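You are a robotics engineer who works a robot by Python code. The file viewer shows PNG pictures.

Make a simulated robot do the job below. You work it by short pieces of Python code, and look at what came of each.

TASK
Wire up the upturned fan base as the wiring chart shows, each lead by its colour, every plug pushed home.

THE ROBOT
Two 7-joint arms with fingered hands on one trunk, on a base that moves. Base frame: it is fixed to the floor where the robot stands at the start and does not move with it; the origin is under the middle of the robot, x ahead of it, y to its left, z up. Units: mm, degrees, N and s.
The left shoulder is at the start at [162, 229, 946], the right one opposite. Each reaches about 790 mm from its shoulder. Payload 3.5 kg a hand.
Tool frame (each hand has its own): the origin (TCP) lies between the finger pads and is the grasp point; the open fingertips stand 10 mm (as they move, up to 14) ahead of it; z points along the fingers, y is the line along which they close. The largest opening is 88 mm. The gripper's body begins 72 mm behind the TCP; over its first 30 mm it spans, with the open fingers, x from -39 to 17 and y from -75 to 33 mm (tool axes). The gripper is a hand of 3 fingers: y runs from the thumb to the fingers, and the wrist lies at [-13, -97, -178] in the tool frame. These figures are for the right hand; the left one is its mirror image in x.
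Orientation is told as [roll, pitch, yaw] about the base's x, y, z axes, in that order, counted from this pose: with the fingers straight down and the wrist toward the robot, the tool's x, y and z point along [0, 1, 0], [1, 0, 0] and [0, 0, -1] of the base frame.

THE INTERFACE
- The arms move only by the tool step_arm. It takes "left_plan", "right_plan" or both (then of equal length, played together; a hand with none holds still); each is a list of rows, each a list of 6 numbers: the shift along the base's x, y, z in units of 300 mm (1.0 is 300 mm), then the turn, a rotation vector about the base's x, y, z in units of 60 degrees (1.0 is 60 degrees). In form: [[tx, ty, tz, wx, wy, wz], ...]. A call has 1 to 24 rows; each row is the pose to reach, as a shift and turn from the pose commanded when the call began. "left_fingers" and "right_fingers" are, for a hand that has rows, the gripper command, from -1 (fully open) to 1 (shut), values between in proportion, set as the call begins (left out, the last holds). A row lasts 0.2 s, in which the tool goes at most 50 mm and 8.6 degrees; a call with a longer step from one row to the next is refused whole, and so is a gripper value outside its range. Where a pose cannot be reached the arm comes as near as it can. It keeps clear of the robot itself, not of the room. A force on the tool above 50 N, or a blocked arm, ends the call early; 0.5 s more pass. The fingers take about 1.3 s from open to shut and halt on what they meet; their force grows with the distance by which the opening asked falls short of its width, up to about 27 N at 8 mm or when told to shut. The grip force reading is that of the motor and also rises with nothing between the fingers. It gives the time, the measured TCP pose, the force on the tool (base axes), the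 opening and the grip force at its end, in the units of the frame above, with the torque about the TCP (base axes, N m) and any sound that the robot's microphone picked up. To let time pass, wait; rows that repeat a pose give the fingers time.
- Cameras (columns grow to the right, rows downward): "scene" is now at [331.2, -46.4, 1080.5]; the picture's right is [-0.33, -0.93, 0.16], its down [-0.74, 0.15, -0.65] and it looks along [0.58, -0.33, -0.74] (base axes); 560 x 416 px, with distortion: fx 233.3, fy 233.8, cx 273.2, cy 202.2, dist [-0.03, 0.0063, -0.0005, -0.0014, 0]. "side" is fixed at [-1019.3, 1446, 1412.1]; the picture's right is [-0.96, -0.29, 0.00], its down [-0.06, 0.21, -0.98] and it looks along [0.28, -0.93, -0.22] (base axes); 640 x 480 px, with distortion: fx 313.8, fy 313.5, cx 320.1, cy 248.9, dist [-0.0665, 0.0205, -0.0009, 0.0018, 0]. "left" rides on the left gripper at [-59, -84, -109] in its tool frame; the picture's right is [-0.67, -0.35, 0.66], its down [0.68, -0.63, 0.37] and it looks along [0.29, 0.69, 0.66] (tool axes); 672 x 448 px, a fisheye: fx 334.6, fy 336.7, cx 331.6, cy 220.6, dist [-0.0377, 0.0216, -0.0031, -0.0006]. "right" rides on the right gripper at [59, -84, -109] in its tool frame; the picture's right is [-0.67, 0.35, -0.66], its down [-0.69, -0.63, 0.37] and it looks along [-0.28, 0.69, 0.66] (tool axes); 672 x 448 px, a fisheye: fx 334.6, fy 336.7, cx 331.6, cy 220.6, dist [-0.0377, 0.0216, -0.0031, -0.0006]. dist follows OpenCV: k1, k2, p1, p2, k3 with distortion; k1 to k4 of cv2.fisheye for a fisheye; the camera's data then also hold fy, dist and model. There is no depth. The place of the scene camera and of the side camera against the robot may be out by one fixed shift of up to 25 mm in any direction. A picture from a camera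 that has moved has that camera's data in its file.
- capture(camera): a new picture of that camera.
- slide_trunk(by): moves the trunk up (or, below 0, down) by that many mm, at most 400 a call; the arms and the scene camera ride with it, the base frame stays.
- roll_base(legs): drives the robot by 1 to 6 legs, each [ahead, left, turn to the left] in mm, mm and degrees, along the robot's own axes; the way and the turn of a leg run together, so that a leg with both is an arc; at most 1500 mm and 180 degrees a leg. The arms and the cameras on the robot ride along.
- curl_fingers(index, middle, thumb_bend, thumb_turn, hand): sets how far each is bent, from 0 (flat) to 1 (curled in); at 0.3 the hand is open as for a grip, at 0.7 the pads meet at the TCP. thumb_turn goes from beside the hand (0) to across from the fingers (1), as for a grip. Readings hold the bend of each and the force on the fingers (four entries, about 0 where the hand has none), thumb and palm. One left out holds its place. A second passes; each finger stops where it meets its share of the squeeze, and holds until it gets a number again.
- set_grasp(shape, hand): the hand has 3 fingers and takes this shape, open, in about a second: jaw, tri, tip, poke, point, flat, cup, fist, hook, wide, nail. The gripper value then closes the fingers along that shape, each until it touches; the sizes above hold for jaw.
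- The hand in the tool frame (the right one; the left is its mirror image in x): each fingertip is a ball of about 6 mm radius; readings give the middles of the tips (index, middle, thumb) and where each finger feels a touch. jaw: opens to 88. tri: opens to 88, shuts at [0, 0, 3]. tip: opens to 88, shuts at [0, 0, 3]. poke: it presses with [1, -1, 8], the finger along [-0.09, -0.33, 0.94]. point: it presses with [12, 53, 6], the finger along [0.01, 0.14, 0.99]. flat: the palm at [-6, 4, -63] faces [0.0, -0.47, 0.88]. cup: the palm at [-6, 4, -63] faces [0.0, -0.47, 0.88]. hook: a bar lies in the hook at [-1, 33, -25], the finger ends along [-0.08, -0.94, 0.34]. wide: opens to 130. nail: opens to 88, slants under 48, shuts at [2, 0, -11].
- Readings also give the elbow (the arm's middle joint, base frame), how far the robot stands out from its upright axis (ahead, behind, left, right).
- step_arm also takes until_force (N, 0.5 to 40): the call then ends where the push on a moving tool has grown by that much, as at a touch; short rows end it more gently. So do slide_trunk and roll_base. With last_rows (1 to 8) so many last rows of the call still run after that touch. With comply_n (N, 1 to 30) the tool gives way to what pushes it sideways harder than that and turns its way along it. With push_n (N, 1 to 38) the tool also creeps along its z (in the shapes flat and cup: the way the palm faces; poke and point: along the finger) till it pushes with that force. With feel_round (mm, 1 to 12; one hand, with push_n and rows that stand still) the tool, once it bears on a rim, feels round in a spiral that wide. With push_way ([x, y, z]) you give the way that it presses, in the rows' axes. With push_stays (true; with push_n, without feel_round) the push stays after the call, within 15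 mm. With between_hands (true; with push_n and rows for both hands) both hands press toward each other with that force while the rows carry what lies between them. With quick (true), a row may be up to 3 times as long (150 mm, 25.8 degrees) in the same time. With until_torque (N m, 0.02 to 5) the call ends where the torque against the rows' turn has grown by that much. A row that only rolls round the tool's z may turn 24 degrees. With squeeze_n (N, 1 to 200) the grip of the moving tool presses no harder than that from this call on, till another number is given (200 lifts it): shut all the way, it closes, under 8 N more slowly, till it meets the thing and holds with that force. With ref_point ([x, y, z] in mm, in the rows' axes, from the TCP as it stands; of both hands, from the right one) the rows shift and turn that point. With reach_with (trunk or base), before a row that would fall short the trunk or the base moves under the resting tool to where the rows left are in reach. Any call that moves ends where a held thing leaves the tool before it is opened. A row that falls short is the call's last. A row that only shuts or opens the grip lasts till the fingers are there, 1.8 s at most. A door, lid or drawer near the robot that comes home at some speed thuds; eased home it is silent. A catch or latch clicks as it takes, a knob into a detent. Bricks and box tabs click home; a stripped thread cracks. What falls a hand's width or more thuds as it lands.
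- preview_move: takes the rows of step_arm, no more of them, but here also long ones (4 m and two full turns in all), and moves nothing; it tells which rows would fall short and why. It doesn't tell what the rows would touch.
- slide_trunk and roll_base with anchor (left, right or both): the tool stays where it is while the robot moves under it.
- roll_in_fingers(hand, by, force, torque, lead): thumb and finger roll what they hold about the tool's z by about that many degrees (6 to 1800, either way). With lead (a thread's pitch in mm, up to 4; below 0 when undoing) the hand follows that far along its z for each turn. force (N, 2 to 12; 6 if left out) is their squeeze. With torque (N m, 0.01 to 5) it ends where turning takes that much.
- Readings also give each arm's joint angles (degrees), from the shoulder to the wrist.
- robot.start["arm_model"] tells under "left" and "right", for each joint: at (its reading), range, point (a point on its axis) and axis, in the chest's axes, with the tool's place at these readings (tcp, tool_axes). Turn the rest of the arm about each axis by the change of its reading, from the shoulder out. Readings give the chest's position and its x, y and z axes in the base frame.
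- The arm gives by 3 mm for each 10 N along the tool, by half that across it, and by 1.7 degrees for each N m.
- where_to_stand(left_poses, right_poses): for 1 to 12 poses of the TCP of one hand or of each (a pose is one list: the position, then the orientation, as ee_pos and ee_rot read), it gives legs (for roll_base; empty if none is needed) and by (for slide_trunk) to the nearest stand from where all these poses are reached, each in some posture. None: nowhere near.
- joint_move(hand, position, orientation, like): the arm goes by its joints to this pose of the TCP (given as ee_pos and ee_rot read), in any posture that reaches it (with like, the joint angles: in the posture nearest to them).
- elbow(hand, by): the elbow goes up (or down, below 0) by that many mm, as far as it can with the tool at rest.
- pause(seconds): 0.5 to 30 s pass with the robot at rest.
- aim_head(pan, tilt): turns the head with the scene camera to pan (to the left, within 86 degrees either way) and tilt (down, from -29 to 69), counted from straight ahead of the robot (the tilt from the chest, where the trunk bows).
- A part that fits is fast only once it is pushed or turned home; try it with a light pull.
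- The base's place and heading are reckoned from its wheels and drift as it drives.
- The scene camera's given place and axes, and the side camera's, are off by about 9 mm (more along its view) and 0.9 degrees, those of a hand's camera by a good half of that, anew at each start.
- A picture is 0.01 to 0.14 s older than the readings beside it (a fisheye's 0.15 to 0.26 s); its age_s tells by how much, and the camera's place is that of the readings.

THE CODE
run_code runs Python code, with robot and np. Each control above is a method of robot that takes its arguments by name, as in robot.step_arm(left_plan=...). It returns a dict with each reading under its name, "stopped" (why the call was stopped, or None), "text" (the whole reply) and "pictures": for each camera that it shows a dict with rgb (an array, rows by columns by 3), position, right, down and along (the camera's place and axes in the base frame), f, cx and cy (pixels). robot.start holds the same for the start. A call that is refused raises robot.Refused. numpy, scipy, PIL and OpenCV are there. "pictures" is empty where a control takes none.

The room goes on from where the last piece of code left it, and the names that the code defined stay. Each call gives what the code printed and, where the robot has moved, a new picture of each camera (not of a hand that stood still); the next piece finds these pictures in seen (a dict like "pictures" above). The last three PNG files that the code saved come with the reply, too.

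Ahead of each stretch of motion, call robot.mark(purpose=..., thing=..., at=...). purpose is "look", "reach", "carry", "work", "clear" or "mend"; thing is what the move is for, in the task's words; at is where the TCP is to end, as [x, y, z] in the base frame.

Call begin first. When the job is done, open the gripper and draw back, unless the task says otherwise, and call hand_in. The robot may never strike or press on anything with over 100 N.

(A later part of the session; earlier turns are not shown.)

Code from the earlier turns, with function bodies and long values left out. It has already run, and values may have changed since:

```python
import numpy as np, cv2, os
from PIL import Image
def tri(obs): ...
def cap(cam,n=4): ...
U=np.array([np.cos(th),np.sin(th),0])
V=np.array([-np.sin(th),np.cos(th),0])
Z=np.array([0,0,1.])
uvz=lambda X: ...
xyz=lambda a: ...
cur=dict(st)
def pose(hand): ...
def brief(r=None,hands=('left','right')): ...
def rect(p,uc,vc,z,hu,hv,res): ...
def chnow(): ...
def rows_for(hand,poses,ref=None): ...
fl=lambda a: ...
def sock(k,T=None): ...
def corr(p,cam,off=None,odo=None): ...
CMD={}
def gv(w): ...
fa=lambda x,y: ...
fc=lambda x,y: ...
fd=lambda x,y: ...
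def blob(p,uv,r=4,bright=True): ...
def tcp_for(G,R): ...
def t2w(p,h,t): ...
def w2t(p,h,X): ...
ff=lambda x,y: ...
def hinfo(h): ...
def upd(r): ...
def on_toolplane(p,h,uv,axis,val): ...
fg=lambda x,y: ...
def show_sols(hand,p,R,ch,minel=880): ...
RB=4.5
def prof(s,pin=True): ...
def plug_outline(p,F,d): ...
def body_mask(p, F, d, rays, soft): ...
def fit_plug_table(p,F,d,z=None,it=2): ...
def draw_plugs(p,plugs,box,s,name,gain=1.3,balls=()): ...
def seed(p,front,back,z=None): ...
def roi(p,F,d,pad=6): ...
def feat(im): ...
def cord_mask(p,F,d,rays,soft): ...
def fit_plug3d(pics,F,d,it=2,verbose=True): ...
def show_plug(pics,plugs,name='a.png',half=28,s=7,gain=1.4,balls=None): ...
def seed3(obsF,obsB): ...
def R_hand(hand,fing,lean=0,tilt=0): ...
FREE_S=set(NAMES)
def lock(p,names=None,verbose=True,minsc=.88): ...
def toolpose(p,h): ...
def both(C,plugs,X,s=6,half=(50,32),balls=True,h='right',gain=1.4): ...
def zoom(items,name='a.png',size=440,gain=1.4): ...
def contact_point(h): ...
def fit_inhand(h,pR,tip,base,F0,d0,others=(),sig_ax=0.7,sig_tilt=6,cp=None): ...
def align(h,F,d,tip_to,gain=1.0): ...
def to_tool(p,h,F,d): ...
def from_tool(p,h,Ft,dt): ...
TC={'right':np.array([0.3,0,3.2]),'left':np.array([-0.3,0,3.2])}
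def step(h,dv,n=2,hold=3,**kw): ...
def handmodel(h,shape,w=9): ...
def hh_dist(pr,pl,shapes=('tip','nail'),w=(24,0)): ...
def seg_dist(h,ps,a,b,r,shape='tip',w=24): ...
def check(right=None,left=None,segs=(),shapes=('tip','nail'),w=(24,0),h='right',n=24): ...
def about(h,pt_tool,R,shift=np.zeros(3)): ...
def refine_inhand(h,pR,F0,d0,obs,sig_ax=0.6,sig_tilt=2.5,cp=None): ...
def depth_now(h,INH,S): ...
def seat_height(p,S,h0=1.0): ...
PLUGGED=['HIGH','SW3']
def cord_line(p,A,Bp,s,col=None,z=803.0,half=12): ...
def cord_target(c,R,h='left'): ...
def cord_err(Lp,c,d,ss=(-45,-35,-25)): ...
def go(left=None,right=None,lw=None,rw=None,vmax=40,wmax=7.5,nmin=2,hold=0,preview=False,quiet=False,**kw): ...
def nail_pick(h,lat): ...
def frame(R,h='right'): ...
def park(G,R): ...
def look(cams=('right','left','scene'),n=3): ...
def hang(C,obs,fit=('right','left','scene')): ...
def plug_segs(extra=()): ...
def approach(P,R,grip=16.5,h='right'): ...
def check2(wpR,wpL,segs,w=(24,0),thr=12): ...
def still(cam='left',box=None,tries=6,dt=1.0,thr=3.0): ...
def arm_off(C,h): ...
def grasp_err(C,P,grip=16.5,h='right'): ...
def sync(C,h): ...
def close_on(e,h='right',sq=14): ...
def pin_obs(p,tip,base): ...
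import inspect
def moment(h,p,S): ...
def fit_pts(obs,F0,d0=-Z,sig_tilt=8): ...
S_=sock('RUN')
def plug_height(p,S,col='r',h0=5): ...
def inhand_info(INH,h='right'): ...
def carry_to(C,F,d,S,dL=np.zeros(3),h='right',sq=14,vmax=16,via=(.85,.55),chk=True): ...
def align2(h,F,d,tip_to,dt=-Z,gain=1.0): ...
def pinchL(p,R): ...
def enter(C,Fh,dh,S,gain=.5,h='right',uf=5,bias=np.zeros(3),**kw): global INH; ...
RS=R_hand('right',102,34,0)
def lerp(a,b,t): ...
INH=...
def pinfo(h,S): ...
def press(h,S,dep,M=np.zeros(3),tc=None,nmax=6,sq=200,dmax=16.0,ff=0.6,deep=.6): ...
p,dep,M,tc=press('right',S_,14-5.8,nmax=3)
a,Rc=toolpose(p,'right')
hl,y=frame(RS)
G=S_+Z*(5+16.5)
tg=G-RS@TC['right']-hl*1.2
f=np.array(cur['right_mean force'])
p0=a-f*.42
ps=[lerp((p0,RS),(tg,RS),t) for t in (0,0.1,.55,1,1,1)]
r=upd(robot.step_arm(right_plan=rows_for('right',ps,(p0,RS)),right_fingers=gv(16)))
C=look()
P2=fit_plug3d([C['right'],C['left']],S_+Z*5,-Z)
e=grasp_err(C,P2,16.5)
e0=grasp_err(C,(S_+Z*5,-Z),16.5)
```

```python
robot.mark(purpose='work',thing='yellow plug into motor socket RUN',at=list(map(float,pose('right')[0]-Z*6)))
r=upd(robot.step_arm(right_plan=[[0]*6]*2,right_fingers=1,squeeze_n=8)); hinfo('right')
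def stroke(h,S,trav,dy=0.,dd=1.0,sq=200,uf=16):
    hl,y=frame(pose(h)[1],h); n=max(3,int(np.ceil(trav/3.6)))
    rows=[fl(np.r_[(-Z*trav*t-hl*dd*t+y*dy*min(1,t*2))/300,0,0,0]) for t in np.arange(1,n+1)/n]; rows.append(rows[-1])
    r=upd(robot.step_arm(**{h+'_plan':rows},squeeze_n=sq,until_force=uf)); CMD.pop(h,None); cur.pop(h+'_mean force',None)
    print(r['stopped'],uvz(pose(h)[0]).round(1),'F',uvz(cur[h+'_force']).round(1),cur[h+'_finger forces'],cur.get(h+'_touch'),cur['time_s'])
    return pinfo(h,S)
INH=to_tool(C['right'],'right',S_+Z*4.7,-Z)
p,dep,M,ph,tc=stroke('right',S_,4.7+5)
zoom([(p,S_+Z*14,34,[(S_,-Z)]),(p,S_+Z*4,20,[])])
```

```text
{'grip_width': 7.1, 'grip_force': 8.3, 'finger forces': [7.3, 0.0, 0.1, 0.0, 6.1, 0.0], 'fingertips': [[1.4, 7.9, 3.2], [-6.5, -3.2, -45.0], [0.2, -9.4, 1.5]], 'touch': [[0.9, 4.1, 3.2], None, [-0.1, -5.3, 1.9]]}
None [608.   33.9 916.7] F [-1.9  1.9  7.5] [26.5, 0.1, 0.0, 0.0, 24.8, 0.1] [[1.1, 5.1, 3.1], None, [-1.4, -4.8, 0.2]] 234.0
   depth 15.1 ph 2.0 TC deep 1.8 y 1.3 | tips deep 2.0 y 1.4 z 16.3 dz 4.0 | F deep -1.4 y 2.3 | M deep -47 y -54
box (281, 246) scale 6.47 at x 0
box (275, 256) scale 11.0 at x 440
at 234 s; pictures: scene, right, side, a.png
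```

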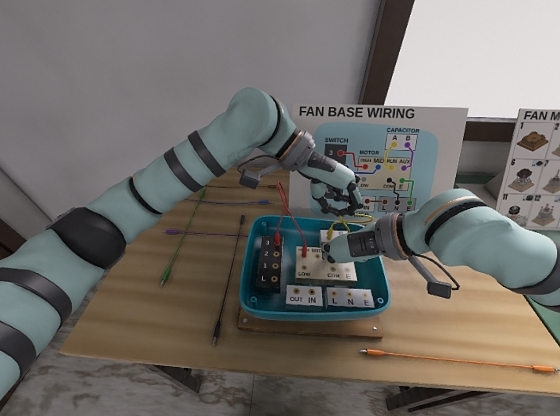

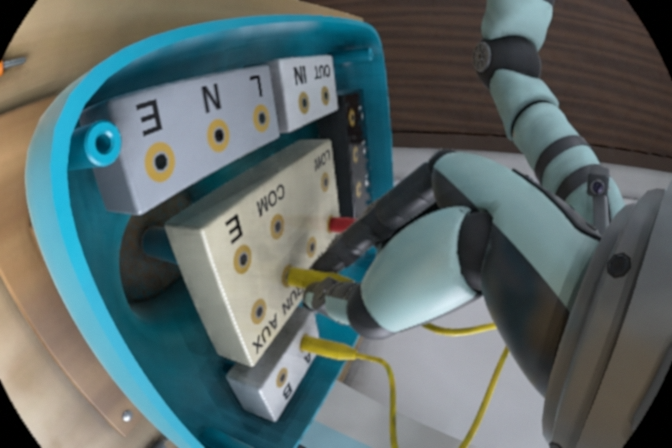

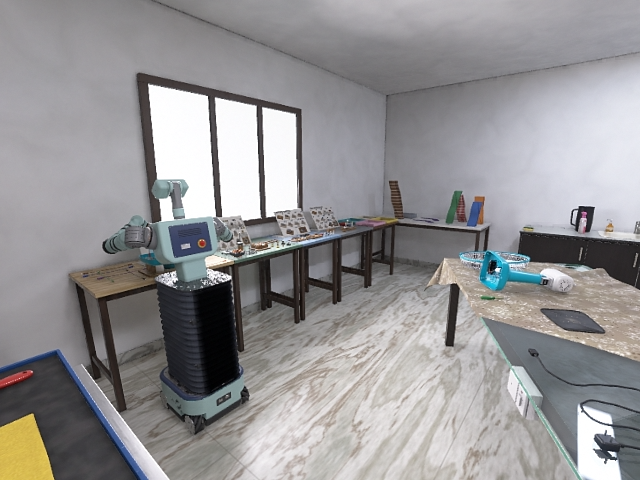

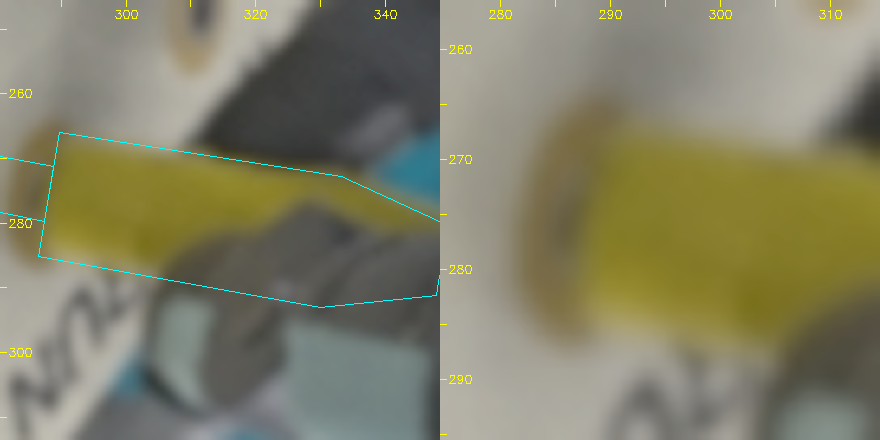

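```python
p,dep,M,ph,tc=stroke('right',S_,4.0,dy=-1.2,dd=0.1)
zoom([(p,S_+Z*14,34,[(S_,-Z)]),(p,S_+Z*4,20,[])])
```

```text
None [607.5  34.  915.8] F [-2.5  2.2 14.6] [27.8, 0.0, 0.0, 0.1, 25.1, 0.0] [[1.4, 5.1, 2.8], None, [-1.3, -4.0, 0.9]] 234.9
   depth 17.0 ph 0.1 TC deep 2.1 y 1.0 | tips deep 2.3 y 1.2 z 14.4 dz 4.0 | F deep -1.9 y 2.7 | M deep -26 y -69
box (285, 246) scale 6.47 at x 0
box (279, 256) scale 11.0 at x 440
at 235 s; pictures: scene, side, a.png
```

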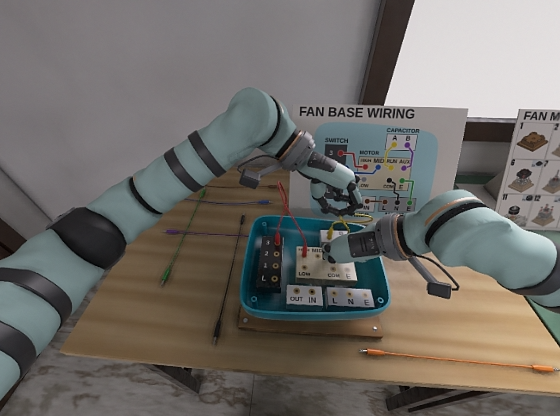

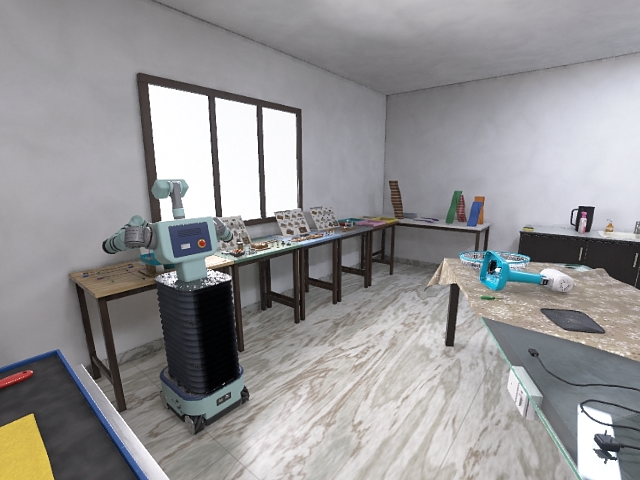

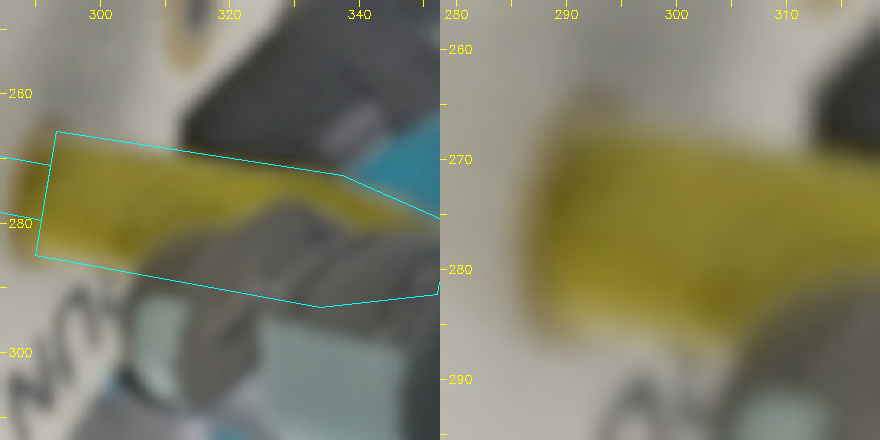

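```python
PLUGGED.append('RUN'); FREE_S.discard('RUN') if hasattr(FREE_S,'discard') else FREE_S.remove('RUN')
p0,R0=pose('right'); hl,y=frame(R0)
pL,RLc=CMD.get('left') or pose('left')
robot.mark(purpose='clear',thing='yellow plug in socket RUN',at=list(map(float,p0+hl*45+Z*40)))
ps=[(p0+Z*2.5,R0),(p0+Z*4+hl*1,R0),(p0+Z*8+hl*9,R0),(p0+Z*16+hl*22,R0),(p0+Z*28+hl*36,R0),(p0+Z*40+hl*45-y*5,R0)]
RL2=R_hand('left',-75,0,19); tL=xyz([648,66,986])
pl=[lerp((pL,RLc),(tL,RL2),t) for t in (0,.1,.3,.55,.8,1)]
ps+=[ps[-1]]*2; pl+=[pl[-1]]*2
r=upd(robot.step_arm(right_plan=rows_for('right',ps,(p0,R0)),left_plan=rows_for('left',pl,(pL,RLc)),right_fingers=gv(24))); CMD.pop('right',None); CMD['left']=pl[-1]; brief()
C=look()
zoom([(C['right'],sock('RUN')+Z*8,25,[]),(C['right'],sock('A')+Z*8,25,[]),(C['right'],sock('HIGH')+Z*8,25,[])])
```

```text
left uvz [646.6  64.8 985.1] rot [0.3, -19.1, -98.4] F [-0.4 -0.2 -0.9] w 0.0 gf 14.1 q [ 72.  38. -43. 103.  98. -66.  12.] el [ 498.  453. 1024.]
right uvz [567.4  18.4 950.5] rot [-33.9, 0.0, 79.3] F [-0.6 -0.3 -0.1] w 23.9 gf 0.1 q [ 54.  64. -35. 137.  93. -69. -16.] el [ 408. -354. 1027.]
lock right 11 rms 0.09 [-0.22 -0.5  -1.16 -0.04  0.1  -0.04]
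lock left 13 rms 0.16 [ 0.1  -0.92 -2.91 -0.07 -0.02 -0.05]
lock scene 10 rms 0.12 [ 0.6   0.64  0.15 -0.06  0.1  -0.02]
box (253, 284) scale 8.8 at x 0
box (267, 333) scale 8.8 at x 440
box (289, 237) scale 8.8 at x 880
at 237 s; pictures: scene, right, left, side, a.png
```

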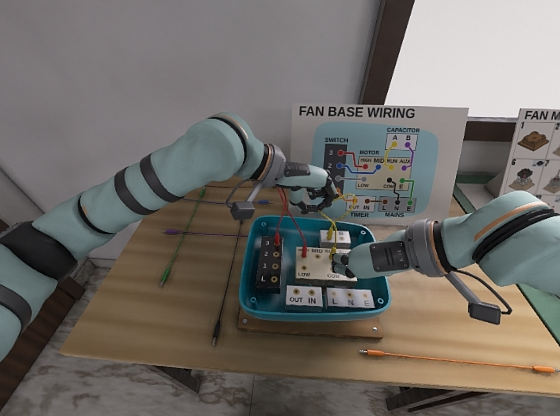

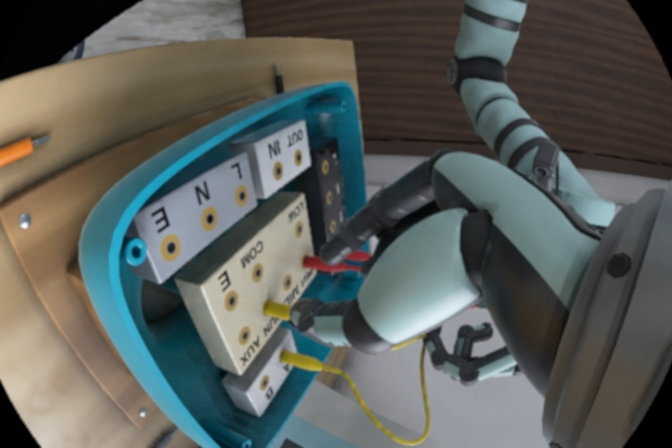

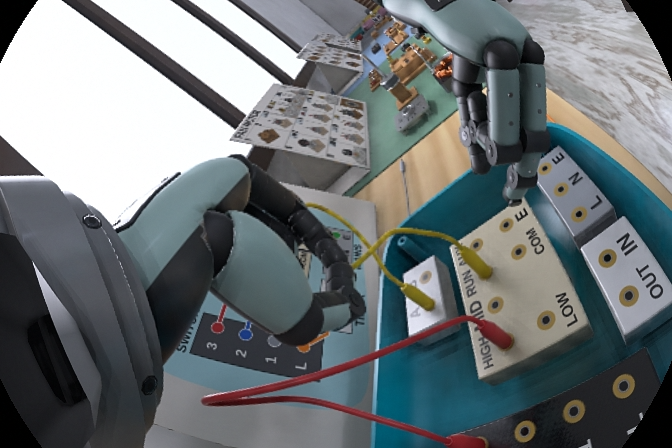

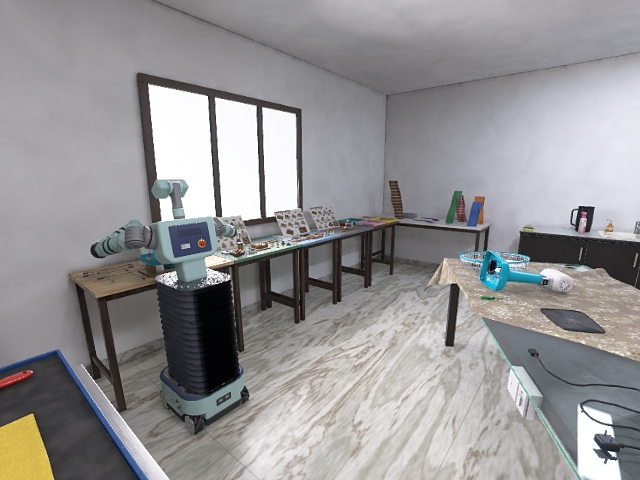

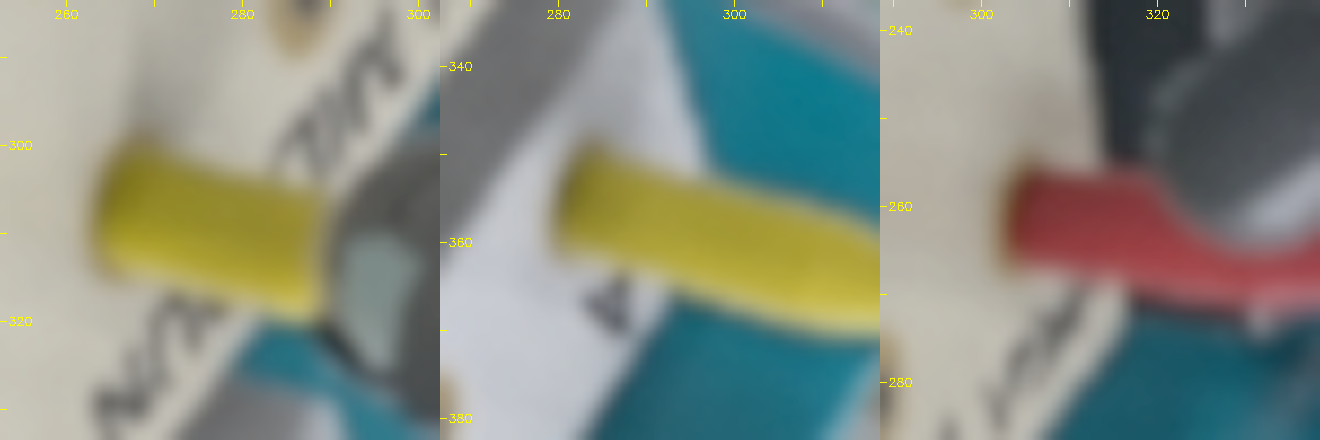

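```python
def clear_at(h,name,R,plugged,w=20,zs=(15,22),cord=30):
    S=sock(name); m=(99,'','')
    for z in zs:
        tg=S+Z*z-R@TC[h]
        for k in plugged:
            for a,b,r_,pen in ((sock(k),sock(k)+Z*26,4.5,0),(sock(k)+Z*26,sock(k)+Z*(30+cord),1.5,4)):
                dd,part=seg_dist(h,(tg,R),a,b,r_,'tip',w)
                if dd+pen<m[0]: m=(float(round(dd+pen,1)),k+('c' if pen else ''),part)
    return m
def table(name,plugged,h='right',leans=(32,),bs=range(-30,181,15)):
    for le in leans:
        sg=1 if h=='right' else -1
        print(name,h,le,[(b*sg,clear_at(h,name,R_hand(h,b*sg,le),plugged)[0]) for b in bs])
base=['HIGH','SW3','A','RUN']
for nm,pl in (('MID',base),('MID',base+['COM']),('MID',base+['COM','LOW']),('COM',base),('COM',base+['MID']),('SW2',base),('B',base),('AUX',base+['B','COM']),('ME',base+['AUX','COM','N']),('E',base+['N','ME']),('N',base+['COM','L']),('L',base+['N','COM']),('L',base+['IN','COM']),('LOW',base+['MID']),('SW1',base+['SW2','LOW']),('SWL',base+['SW2','SW1','LOW']),('OUT',base+['IN','LOW','SWL']),('IN',base+['L','LOW']),('IN',base+['OUT','LOW'])):
    print('--',nm,[k for k in pl if k not in base]); table(nm,pl,'right')
    if nm in('MID','SW2','LOW','SW1','SWL','OUT'): table(nm,pl,'left')
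```

```text
-- MID []
MID right 32 [(-30, 3.1), (-15, 2.5), (0, -1.8), (15, -5.4), (30, -6.2), (45, -3.2), (60, -2.5), (75, -8.6), (90, -7.7), (105, -7.4), (120, -7.0), (135, -2.6), (150, 3.1), (165, 2.5), (180, -1.8)]
MID left 32 [(30, 0.1), (15, 2.3), (0, -1.9), (-15, -5.4), (-30, -6.1), (-45, -3.1), (-60, -2.8), (-75, -8.8), (-90, -7.5), (-105, -7.6), (-120, -6.9), (-135, -2.4), (-150, 3.3), (-165, 2.3), (-180, -1.9)]
-- MID ['COM']
MID right 32 [(-30, 3.1), (-15, 2.5), (0, -1.8), (15, -5.4), (30, -6.2), (45, -3.2), (60, -2.5), (75, -10.9), (90, -8.4), (105, -7.4), (120, -7.0), (135, -2.8), (150, -7.7), (165, -9.1), (180, -4.4)]
MID left 32 [(30, -2.3), (15, -11.1), (0, -8.0), (-15, -5.4), (-30, -6.1), (-45, -3.1), (-60, -7.8), (-75, -9.0), (-90, -7.5), (-105, -7.6), (-120, -7.3), (-135, -2.4), (-150, 3.3), (-165, 2.3), (-180, -1.9)]
-- MID ['COM', 'LOW']
MID right 32 [(-30, -2.0), (-15, -10.9), (0, -8.4), (15, -5.4), (30, -6.2), (45, -3.2), (60, -7.7), (75, -10.9), (90, -8.4), (105, -7.4), (120, -7.3), (135, -2.8), (150, -7.7), (165, -9.1), (180, -4.4)]
MID left 32 [(30, -2.3), (15, -11.1), (0, -8.0), (-15, -5.4), (-30, -6.1), (-45, -3.1), (-60, -7.8), (-75, -11.1), (-90, -8.0), (-105, -7.6), (-120, -7.3), (-135, -2.9), (-150, -7.8), (-165, -9.0), (-180, -4.1)]
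-- COM []
COM right 32 [(-30, -2.5), (-15, -8.6), (0, -7.7), (15, -1.8), (30, 4.4), (45, 8.1), (60, 11.3), (75, 15.3), (90, 18.7), (105, 15.5), (120, 11.9), (135, 8.2), (150, 4.9), (165, 2.1), (180, -2.2)]
-- COM ['MID']
COM right 32 [(-30, -7.7), (-15, -9.1), (0, -7.7), (15, -4.4), (30, -7.3), (45, -1.6), (60, 5.5), (75, 11.3), (90, 17.4), (105, 15.5), (120, 11.9), (135, 8.2), (150, 4.9), (165, 2.1), (180, -2.2)]
-- SW2 []
SW2 right 32 [(-30, -2.5), (-15, -8.6), (0, -7.7), (15, -1.8), (30, 4.4), (45, 8.1), (60, 11.7), (75, 15.3), (90, 16.9), (105, 9.0), (120, 1.4), (135, -0.7), (150, 4.9), (165, 2.1), (180, -2.2)]
SW2 left 32 [(30, -2.8), (15, -8.8), (0, -7.5), (-15, -1.5), (-30, 0.2), (-45, 4.6), (-60, 6.3), (-75, 3.8), (-90, 8.7), (-105, 15.3), (-120, 11.7), (-135, 8.1), (-150, 4.8), (-165, 2.0), (-180, -2.4)]
-- B []
B right 32 [(-30, 3.1), (-15, 2.5), (0, -1.8), (15, -5.4), (30, -6.2), (45, -3.2), (60, -2.5), (75, -8.6), (90, -7.7), (105, -1.8), (120, 4.4), (135, 3.6), (150, 8.1), (165, 15.3), (180, 18.7)]
-- AUX ['B', 'COM']
AUX right 32 [(-30, -2.0), (-15, -10.9), (0, -8.4), (15, -5.4), (30, -6.2), (45, -3.2), (60, -7.7), (75, -9.1), (90, -7.7), (105, -4.4), (120, -7.3), (135, -1.6), (150, 5.5), (165, 11.3), (180, 11.9)]
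-- ME ['AUX', 'COM', 'N']
ME right 32 [(-30, -7.7), (-15, -9.1), (0, -7.7), (15, -5.4), (30, -7.3), (45, -4.4), (60, -2.5), (75, -8.6), (90, -7.7), (105, -4.6), (120, -4.3), (135, 0.9), (150, -0.5), (165, -1.6), (180, -2.2)]
-- E ['N', 'ME']
E right 32 [(-30, -0.6), (-15, 2.5), (0, -1.8), (15, -5.4), (30, -6.2), (45, -3.2), (60, -2.5), (75, -8.6), (90, -7.7), (105, -1.8), (120, 4.4), (135, 8.1), (150, 11.7), (165, 15.3), (180, 18.7)]
-- N ['COM', 'L']
N right 32 [(-30, -0.6), (-15, 2.5), (0, -1.8), (15, -5.4), (30, -6.2), (45, -3.2), (60, -2.5), (75, -8.6), (90, -7.7), (105, -1.8), (120, 4.4), (135, 8.1), (150, 11.7), (165, 15.3), (180, 18.7)]
-- L ['N', 'COM']
L right 32 [(-30, -0.5), (-15, -1.6), (0, 5.6), (15, 13.5), (30, 11.9), (45, 8.2), (60, 4.9), (75, 2.1), (90, -2.2), (105, -7.4), (120, -7.0), (135, -2.6), (150, 3.1), (165, 2.5), (180, -1.8)]
-- L ['IN', 'COM']
L right 32 [(-30, -0.5), (-15, -1.6), (0, -2.8), (15, -7.7), (30, -9.0), (45, -4.3), (60, -4.6), (75, -7.1), (90, -1.5), (105, 5.6), (120, 11.4), (135, 17.6), (150, 21.5), (165, 16.6), (180, 9.7)]
-- LOW ['MID']
LOW right 32 [(-30, -2.5), (-15, -8.6), (0, -7.7), (15, -1.8), (30, 4.4), (45, 8.1), (60, 11.7), (75, 15.3), (90, 17.9), (105, 14.9), (120, 10.3), (135, 4.7), (150, -2.0), (165, -10.9), (180, -8.4)]
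LOW left 32 [(30, -7.8), (15, -9.0), (0, -7.5), (-15, -4.2), (-30, -7.3), (-45, -1.3), (-60, 5.7), (-75, 11.5), (-90, 17.6), (-105, 15.3), (-120, 11.7), (-135, 8.1), (-150, 4.8), (-165, 2.0), (-180, -2.4)]
-- SW1 ['SW2', 'LOW']
SW1 right 32 [(-30, -2.5), (-15, -8.6), (0, -7.7), (15, -1.8), (30, 4.4), (45, 8.1), (60, 11.7), (75, 15.3), (90, 16.9), (105, 9.0), (120, 1.4), (135, -0.7), (150, 4.9), (165, 2.1), (180, -2.2)]
SW1 left 32 [(30, -2.8), (15, -8.8), (0, -7.5), (-15, -1.5), (-30, 0.2), (-45, 4.6), (-60, 6.3), (-75, 3.8), (-90, 8.7), (-105, 15.3), (-120, 11.7), (-135, 8.1), (-150, 4.8), (-165, 2.0), (-180, -2.4)]
-- SWL ['SW2', 'SW1', 'LOW']
SWL right 32 [(-30, -2.5), (-15, -8.6), (0, -7.7), (15, -1.8), (30, 4.4), (45, 8.1), (60, 11.7), (75, 15.3), (90, 18.7), (105, 15.5), (120, 11.9), (135, 8.2), (150, 4.9), (165, 2.1), (180, -2.2)]
SWL left 32 [(30, -2.8), (15, -8.8), (0, -7.5), (-15, -1.5), (-30, 4.6), (-45, 8.2), (-60, 11.9), (-75, 15.5), (-90, 18.7), (-105, 15.3), (-120, 11.7), (-135, 8.1), (-150, 4.8), (-165, 2.0), (-180, -2.4)]
-- OUT ['IN', 'LOW', 'SWL']
OUT right 32 [(-30, -0.4), (-15, -4.1), (0, -6.7), (15, -2.9), (30, 0.3), (45, -4.2), (60, 0.6), (75, 2.1), (90, -2.2), (105, -7.4), (120, -7.0), (135, -2.6), (150, 3.1), (165, 2.5), (180, -1.8)]
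OUT left 32 [(30, 0.3), (15, 2.3), (0, -1.9), (-15, -5.4), (-30, -6.1), (-45, -3.1), (-60, -2.8), (-75, -8.8), (-90, -7.5), (-105, -1.5), (-120, 4.6), (-135, -0.1), (-150, -7.7), (-165, -5.8), (-180, 4.3)]
-- IN ['L', 'LOW']
IN right 32 [(-30, 0.7), (-15, 2.0), (0, -1.1), (15, 4.6), (30, 13.1), (45, 18.1), (60, 15.1), (75, 10.5), (90, 4.9), (105, -1.9), (120, -10.7), (135, -8.4), (150, 1.1), (165, 2.1), (180, -2.8)]
-- IN ['OUT', 'LOW']
IN right 32 [(-30, 0.7), (-15, 2.0), (0, -1.8), (15, -5.4), (30, -6.2), (45, -3.2), (60, -2.5), (75, -8.6), (90, -7.7), (105, -1.8), (120, 4.4), (135, 8.1), (150, 11.7), (165, 15.3), (180, 18.7)]
at 237 s; pictures: none, as the robot has not moved
```

```python
sc=C['scene']
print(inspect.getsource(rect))
A=xyz([851,183,803]); Bq=xyz([851,482,803])
for s in (60,90,122,150,180,250):
    c,dd,t=cord_line(sc,A,Bq,s); print(s,uvz(c).round(1),t)
im=rect(cap_l:=corr(cap('scene',4),'scene'),760,320,803,220,200,0.6)
Image.fromarray(im if isinstance(im,np.ndarray) else np.array(im)).save('a.png')
RM=R_hand('right',150,33)
go(right=[(sock('MID')+Z*75-RM[:,2]*90,RM),(sock('MID')+Z*70,RM),(sock('MID')+Z*16,RM)],preview=True)
RB=R_hand('left',0)
go(left=[(xyz([640,75,1080]),RL2),(xyz([690,210,1080]),R_hand('left',-45,0,10)),(xyz([810,300,920]),RB),(xyz([851,305,796]),RB),(xyz([840,180,830]),RB),(xyz([700,280,1050]),R_hand('left',-50,0,10)),(xyz([560,190,1150]),R_hand('left',-100,0,15)),(xyz([585,75,1135]),R_hand('left',-130,0,15)),(xyz([585,75,1060]),R_hand('left',-130,0,15))],preview=True)
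```

```text
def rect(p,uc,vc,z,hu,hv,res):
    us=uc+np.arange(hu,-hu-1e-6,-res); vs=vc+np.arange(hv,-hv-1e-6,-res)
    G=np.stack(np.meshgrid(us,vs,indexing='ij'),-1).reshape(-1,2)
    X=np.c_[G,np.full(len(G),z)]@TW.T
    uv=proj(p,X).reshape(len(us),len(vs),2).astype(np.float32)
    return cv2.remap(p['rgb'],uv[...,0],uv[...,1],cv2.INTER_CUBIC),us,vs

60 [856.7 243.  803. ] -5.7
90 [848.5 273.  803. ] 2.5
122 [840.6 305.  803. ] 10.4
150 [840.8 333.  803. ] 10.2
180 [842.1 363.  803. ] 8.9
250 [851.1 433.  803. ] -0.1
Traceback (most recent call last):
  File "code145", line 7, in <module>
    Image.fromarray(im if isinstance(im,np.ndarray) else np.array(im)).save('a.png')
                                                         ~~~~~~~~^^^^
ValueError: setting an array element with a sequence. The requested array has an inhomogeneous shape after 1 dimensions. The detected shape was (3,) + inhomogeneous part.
at 237 s; pictures: none, as the robot has not moved
```

```python
RM=R_hand('right',150,33)
go(right=[(sock('MID')+Z*75-RM[:,2]*90,RM),(sock('MID')+Z*70,RM),(sock('MID')+Z*16,RM)],preview=True)
RB=R_hand('left',0)
go(left=[(xyz([640,75,1080]),RL2),(xyz([690,210,1080]),R_hand('left',-45,0,10)),(xyz([810,300,920]),RB),(xyz([851,305,796]),RB),(xyz([840,180,830]),RB),(xyz([700,280,1050]),R_hand('left',-50,0,10)),(xyz([560,190,1150]),R_hand('left',-100,0,15)),(xyz([585,75,1135]),R_hand('left',-130,0,15)),(xyz([585,75,1060]),R_hand('left',-130,0,15))],preview=True)
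ch=chnow()
for b in (135,150,165):
    R=R_hand('right',b,33); print(b); show_sols('right',sock('MID')+Z*16,R,ch)
```

```text
every row is in reach
every row is in reach
135
    (36, array([  51.,   33.,  -21.,  108., -126.,  107.,   61.]), array([ 440., -245.,  927.]))
150
    (28, array([  56.,   34.,  -25.,   99.,  136., -114.,  -62.]), array([ 459., -241.,  949.]))
    (45, array([  57.,   35.,  -27.,   99., -118.,  112.,   43.]), array([ 460., -245.,  953.]))
165
    (15, array([  62.,   34.,  -31.,   90.,  149., -124.,  -71.]), array([ 479., -231.,  974.]))
    (54, array([ 70.,  44., -47.,  90., -97., 107.,  28.]), array([ 488., -258., 1022.]))
at 237 s; pictures: scene, side
```

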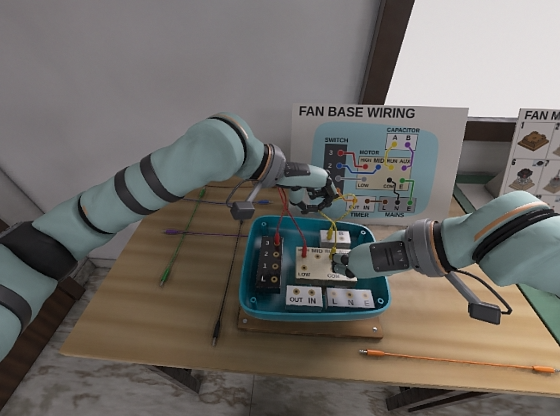

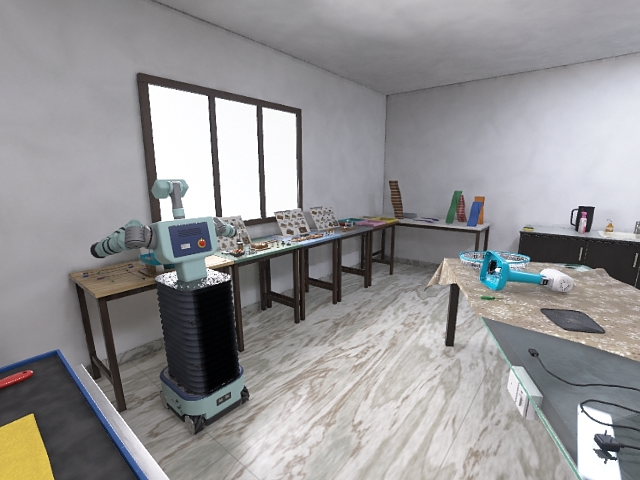

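```python
RM=R_hand('right',150,33); RB=R_hand('left',0)
GM=xyz([560,60,972]); pk=park(GM,RM)
pL,RLc=CMD['left']; pR,RRc=pose('right')
robot.mark(purpose='clear',thing='yellow cord',at=list(map(float,pL+Z*95)))
ps=[(pL+Z*z-U*z*.05+V*z*.12,RLc) for z in (0,3,14,32,55,80)]
pr=[lerp((pR,RRc),(pk,RM),t) for t in (0.02,.08,.17,.28,.4,.52)]
r=upd(robot.step_arm(left_plan=rows_for('left',ps,(pL,RLc)),right_plan=rows_for('right',pr,(pR,RRc)),left_fingers=gv(20))); CMD['left']=ps[-1]; CMD['right']=pr[-1]
cB=xyz([851,305,803]); tgB=cord_target(cB,RB)
robot.mark(purpose='reach',thing='blue lead',at=list(map(float,tgB)))
go(left=[(xyz([660,150,1100]),R_hand('left',-60,0,14)),(xyz([740,270,1020]),R_hand('left',-28,0,6)),(xyz([835,303,880]),RB),(tgB+Z*24,RB)],right=[(pk,RM)],lw=15,hold=2)
Lp=corr(cap('left',3),'left'); dB=V.copy()
print(cord_err(Lp,cB,dB,ss=(-45,-35,-25,25,35,45)))
im,us,vs=rect(Lp,850,330,803,90,190,0.4); Image.fromarray(im).save('a.png')
```

```text
left uvz [851.8 305.2 819.6] rot [0.1, 0.0, -23.4] F [-0.7 -0.2  0.2] w 15.4 gf 0.1 q [ 74.  39. -57.  61.  67. -66.  59.] el [ 500.  451. 1028.]
right uvz [ 555.8    4.4 1046.9] rot [-33.2, 0.1, 126.6] F [0.3 0.2 0.1] w 23.9 gf 0.1 q [ 71.  63. -32. 113. 158. -98. -63.] el [ 448. -334. 1087.]
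[np.float64(8.0), np.float64(8.6), np.float64(8.7), np.float64(6.6), np.float64(-3.5), np.float64(8.2)]
at 242 s; pictures: scene, right, left, side, a.png
```

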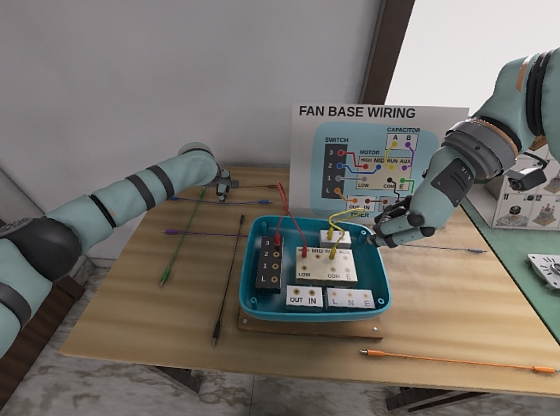

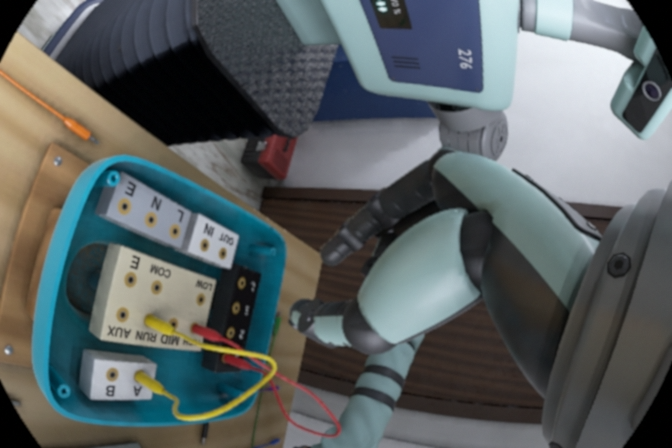

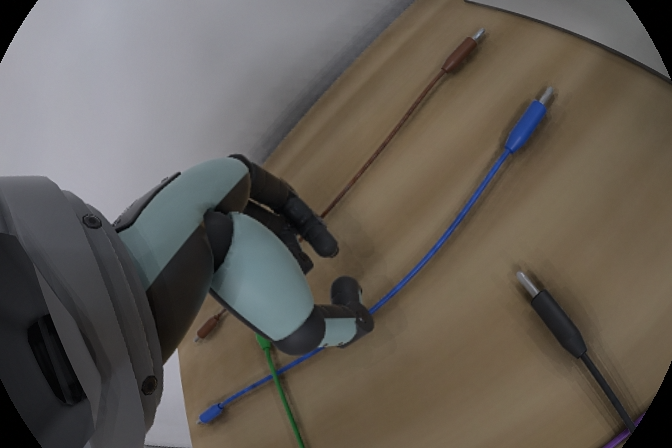

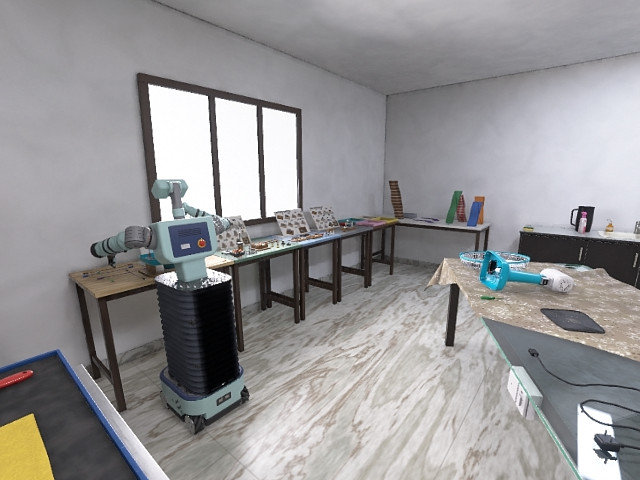

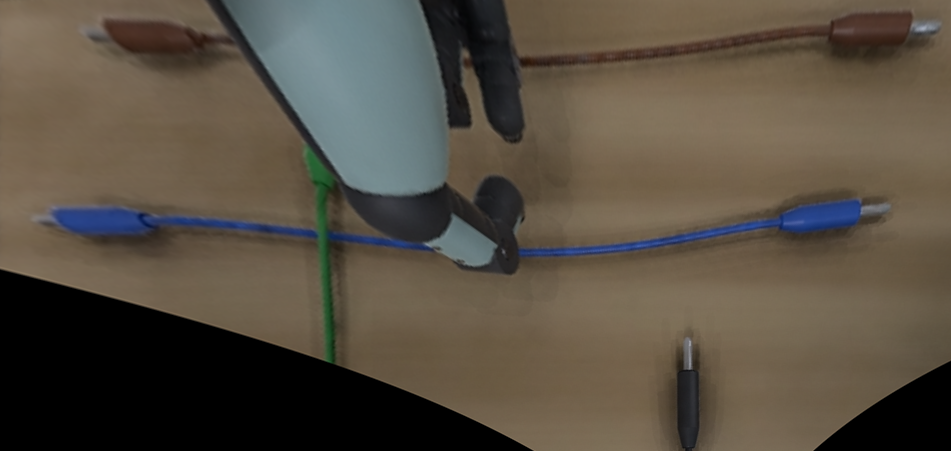

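```python
cB=xyz([839,305,803]); print(cord_err(Lp,cB,V.copy(),ss=(-30,-22,-14)))
a,Rc=toolpose(Lp,'left'); tgB=cord_target(cB,RB); lat=tgB-a; lat[2]=0; lat-=V*(lat@V); print(uvz(lat))
ok=nail_pick('left',lat)
```

```text
[np.float64(-1.8), np.float64(-1.2), np.float64(-0.6)]
[-1.28892139e+01 -1.18110301e-16  0.00000000e+00]
STOPPED: stopped in row 10 (left hand): the force on the tool changed by as much as was asked; the commanded pose now lies on the row's line, as far along as the tool got
left uvz [838.7 305.5 796.2] rot [0.1, 0.0, -23.4] F [-0.2  0.   0.7] w 15.6 gf 0.1 q [ 71.  40. -58.  65.  63. -65.  62.] el [ 494.  462. 1013.]
{'grip_width': 0.2, 'grip_force': 4.9, 'finger forces': [0.5, 0.1, 0.0, 0.0, 3.4, 0.0], 'fingertips': [[-3.9, 3.0, -9.8], [7.3, -3.3, -40.6], [-1.5, -6.5, -11.3]], 'touch': [[-6.4, 0.6, -3.8], None, [-0.2, -3.4, -3.6]]}
[836.78786791 304.89689096 795.9       ]
at 247 s; pictures: scene, left, side
```

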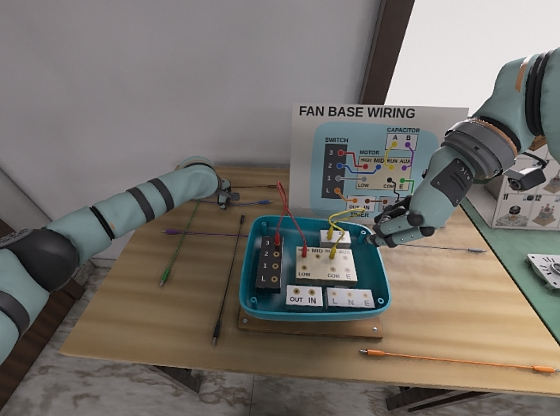

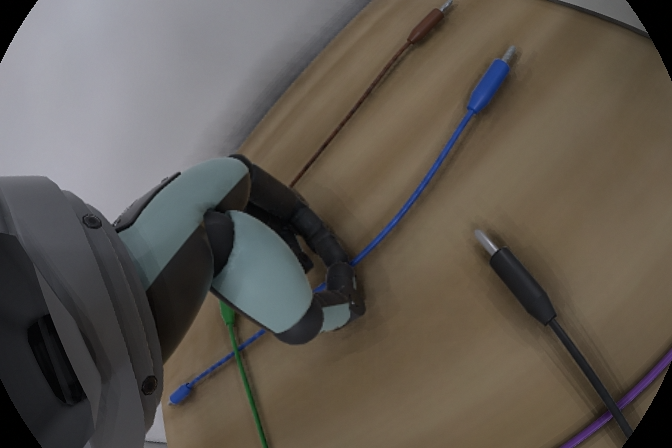

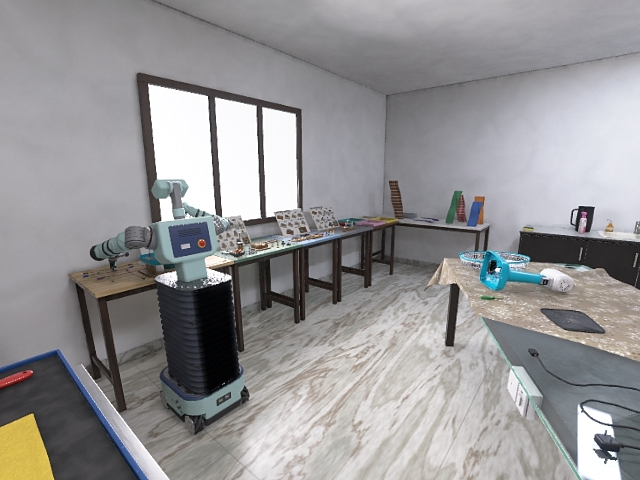

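```python
def smooth(ps,k=3):
    if k<2: return ps
    P=np.array([p for p,R in ps]); P=np.r_[P,[P[-1]]*(k-1)]; Rs=[R for p,R in ps]+[ps[-1][1]]*(k-1)
    return P,Rs
robot.mark(purpose='carry',thing='blue lead',at=list(map(float,xyz([537,76,1132]))))
p0,R0=pose('left')
pts=[(0,0,5),(0,-3,12),(0,-9,20),(-1,-18,28),(-2,-29,36),(-3,-41,43),(-4,-53,50),(-6,-65,58),(-8,-77,67),(-10,-88,77),(-12,-98,88),(-14,-107,100),(-16,-114,112),(-18,-119,122),(-19,-121,128),(-19,-121,128)]
ps=[(p0+xyz(q),RB) for q in pts]
r=upd(robot.step_arm(left_plan=rows_for('left',ps,(p0,R0)))); CMD['left']=ps[-1]; brief(r,['left']); hinfo('left')
```

```text
left uvz [817.9 183.  923.5] rot [0.1, 0.0, -22.9] F [ 0.1 -0.3 -1.1] w 0.2 gf 4.6 q [ 84.  32. -55.  72.  72. -92.  81.] el [ 521.  404. 1061.]
{'grip_width': 0.2, 'grip_force': 4.6, 'finger forces': [0.0, 0.0, 0.0, 0.0, 0.0, 0.0], 'fingertips': [[-3.9, 3.0, -9.8], [7.3, -2.0, -47.8], [-3.4, -7.2, -11.2]], 'touch': None}
at 250 s; pictures: scene, left, side
```

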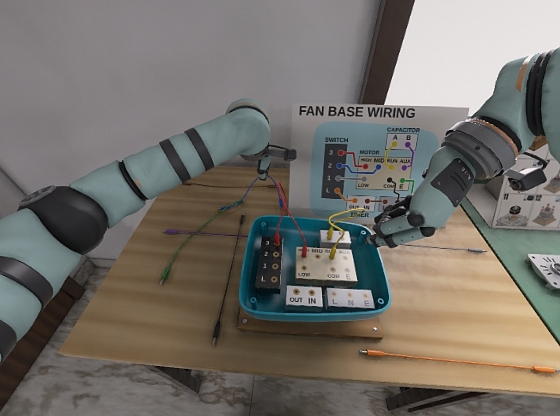

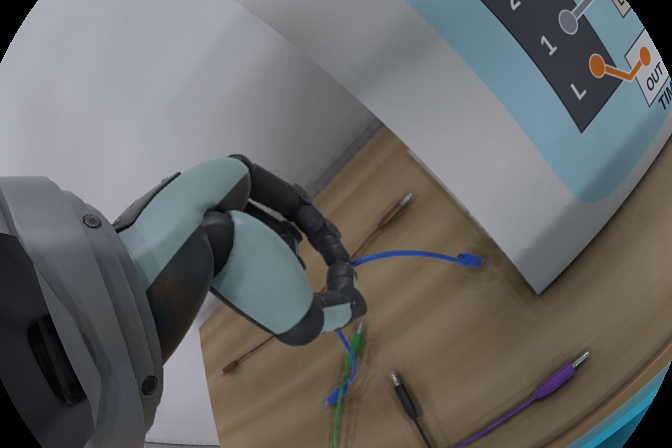

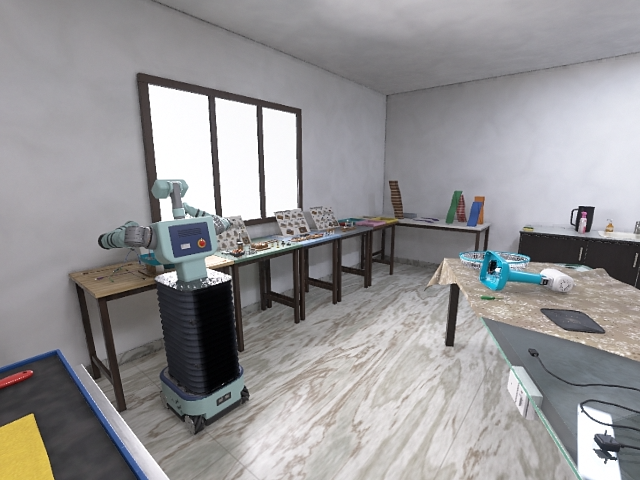

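```python
Lp=corr(cap('left',4),'left'); sc=lock(corr(cap('scene',4),'scene'))
zoom([(Lp,np.array([355,370]),70,[]),(sc,np.array([235,205]),50,[])],size=700,gain=1.6)
im,us,vs=rect(sc,740,300,803,200,220,0.8); Image.fromarray(im).save('b.png')
```

```text
lock scene 13 rms 0.10 [ 0.7   0.55 -0.03 -0.06  0.08 -0.03]
box (285, 300) scale 5.0 at x 0
box (185, 155) scale 7.0 at x 700
at 251 s; pictures: a.png, b.png
```

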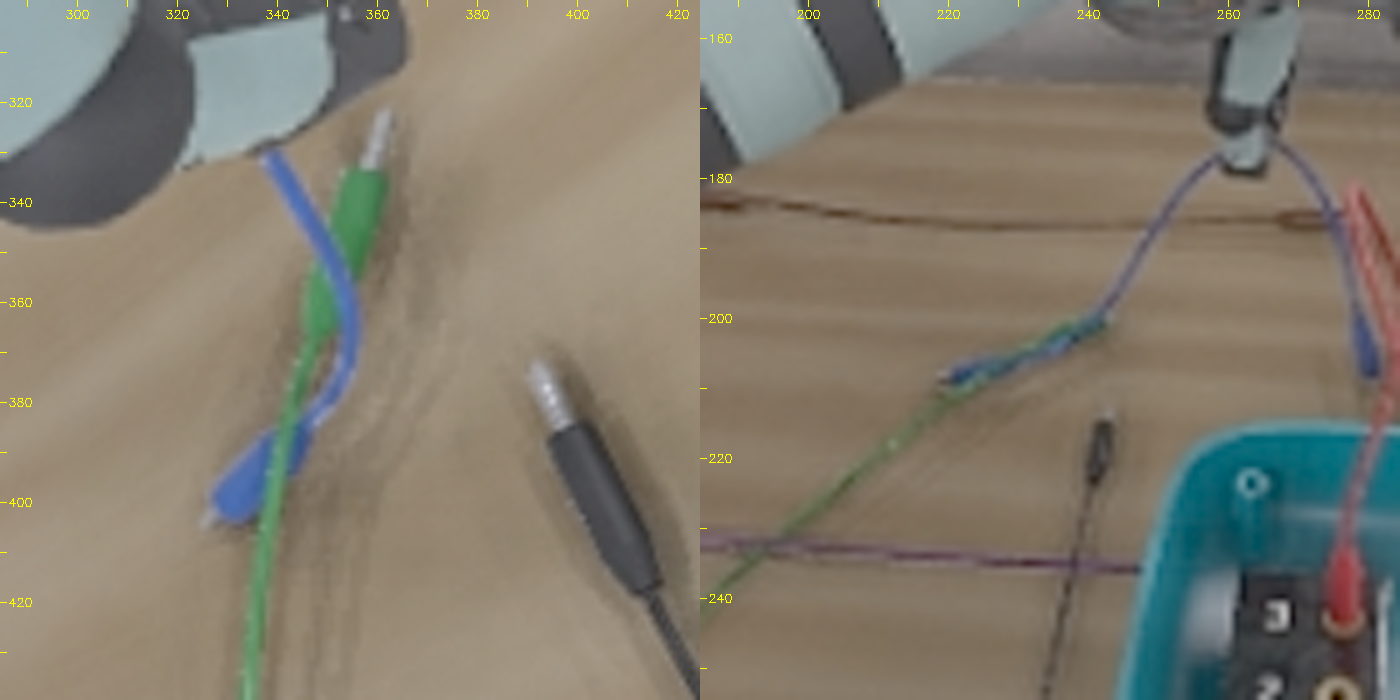

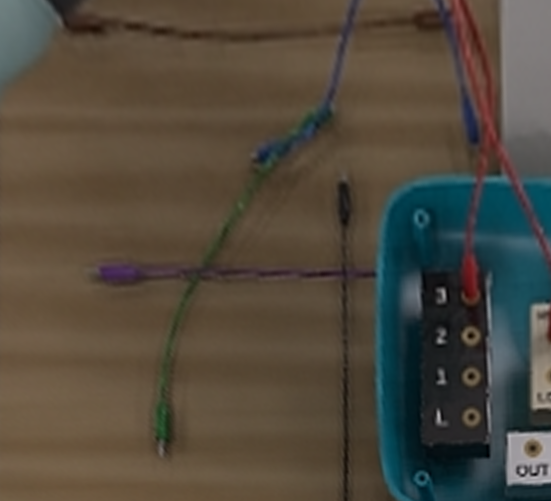

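```python
X,e=tri([(Lp,(471,259.5)),(sc,(279.7,204))]); print('short plug mid',uvz(X).round(1),e)
X2,e=tri([(Lp,(338,394)),(sc,(224,207))]); print('long plug mid',uvz(X2).round(1),e)
X3,e=tri([(Lp,(354,347)),(sc,(237,202))]); print('green plug mid',uvz(X3).round(1),e)
p0,R0=CMD['left']
pts=[(0,3,9),(0,10,22),(0,20,36),(-1,32,49),(-2,45,61),(-4,58,72),(-6,70,83),(-9,80,94),(-12,87,104),(-14,90,110),(-14,90,110)]
ps=[(p0+xyz(q),RB) for q in pts]
r=upd(robot.step_arm(left_plan=rows_for('left',ps,(p0,R0)))); CMD['left']=ps[-1]; brief(r,['left']); hinfo('left')
```

```text
short plug mid [831.4 142.2 815. ] [0.9, 0.9]
long plug mid [812.2 300.4 810.3] [1.4, 1.4]
green plug mid [845.2 270.5 801. ] [0.8, 0.8]
left uvz [ 805.9  273.8 1032.6] rot [0.0, 0.0, -22.9] F [ 0.1 -0.6  0. ] w 0.2 gf 5.1 q [  89.   48.  -49.   80.   89. -102.   77.] el [ 505.  472. 1121.]
{'grip_width': 0.2, 'grip_force': 5.1, 'finger forces': [0.0, 0.0, 0.0, 0.1, 0.1, 0.0], 'fingertips': [[-3.9, 3.0, -9.8], [7.3, -2.0, -47.8], [-3.4, -7.2, -11.2]], 'touch': None}
at 254 s; pictures: scene, left, side
```

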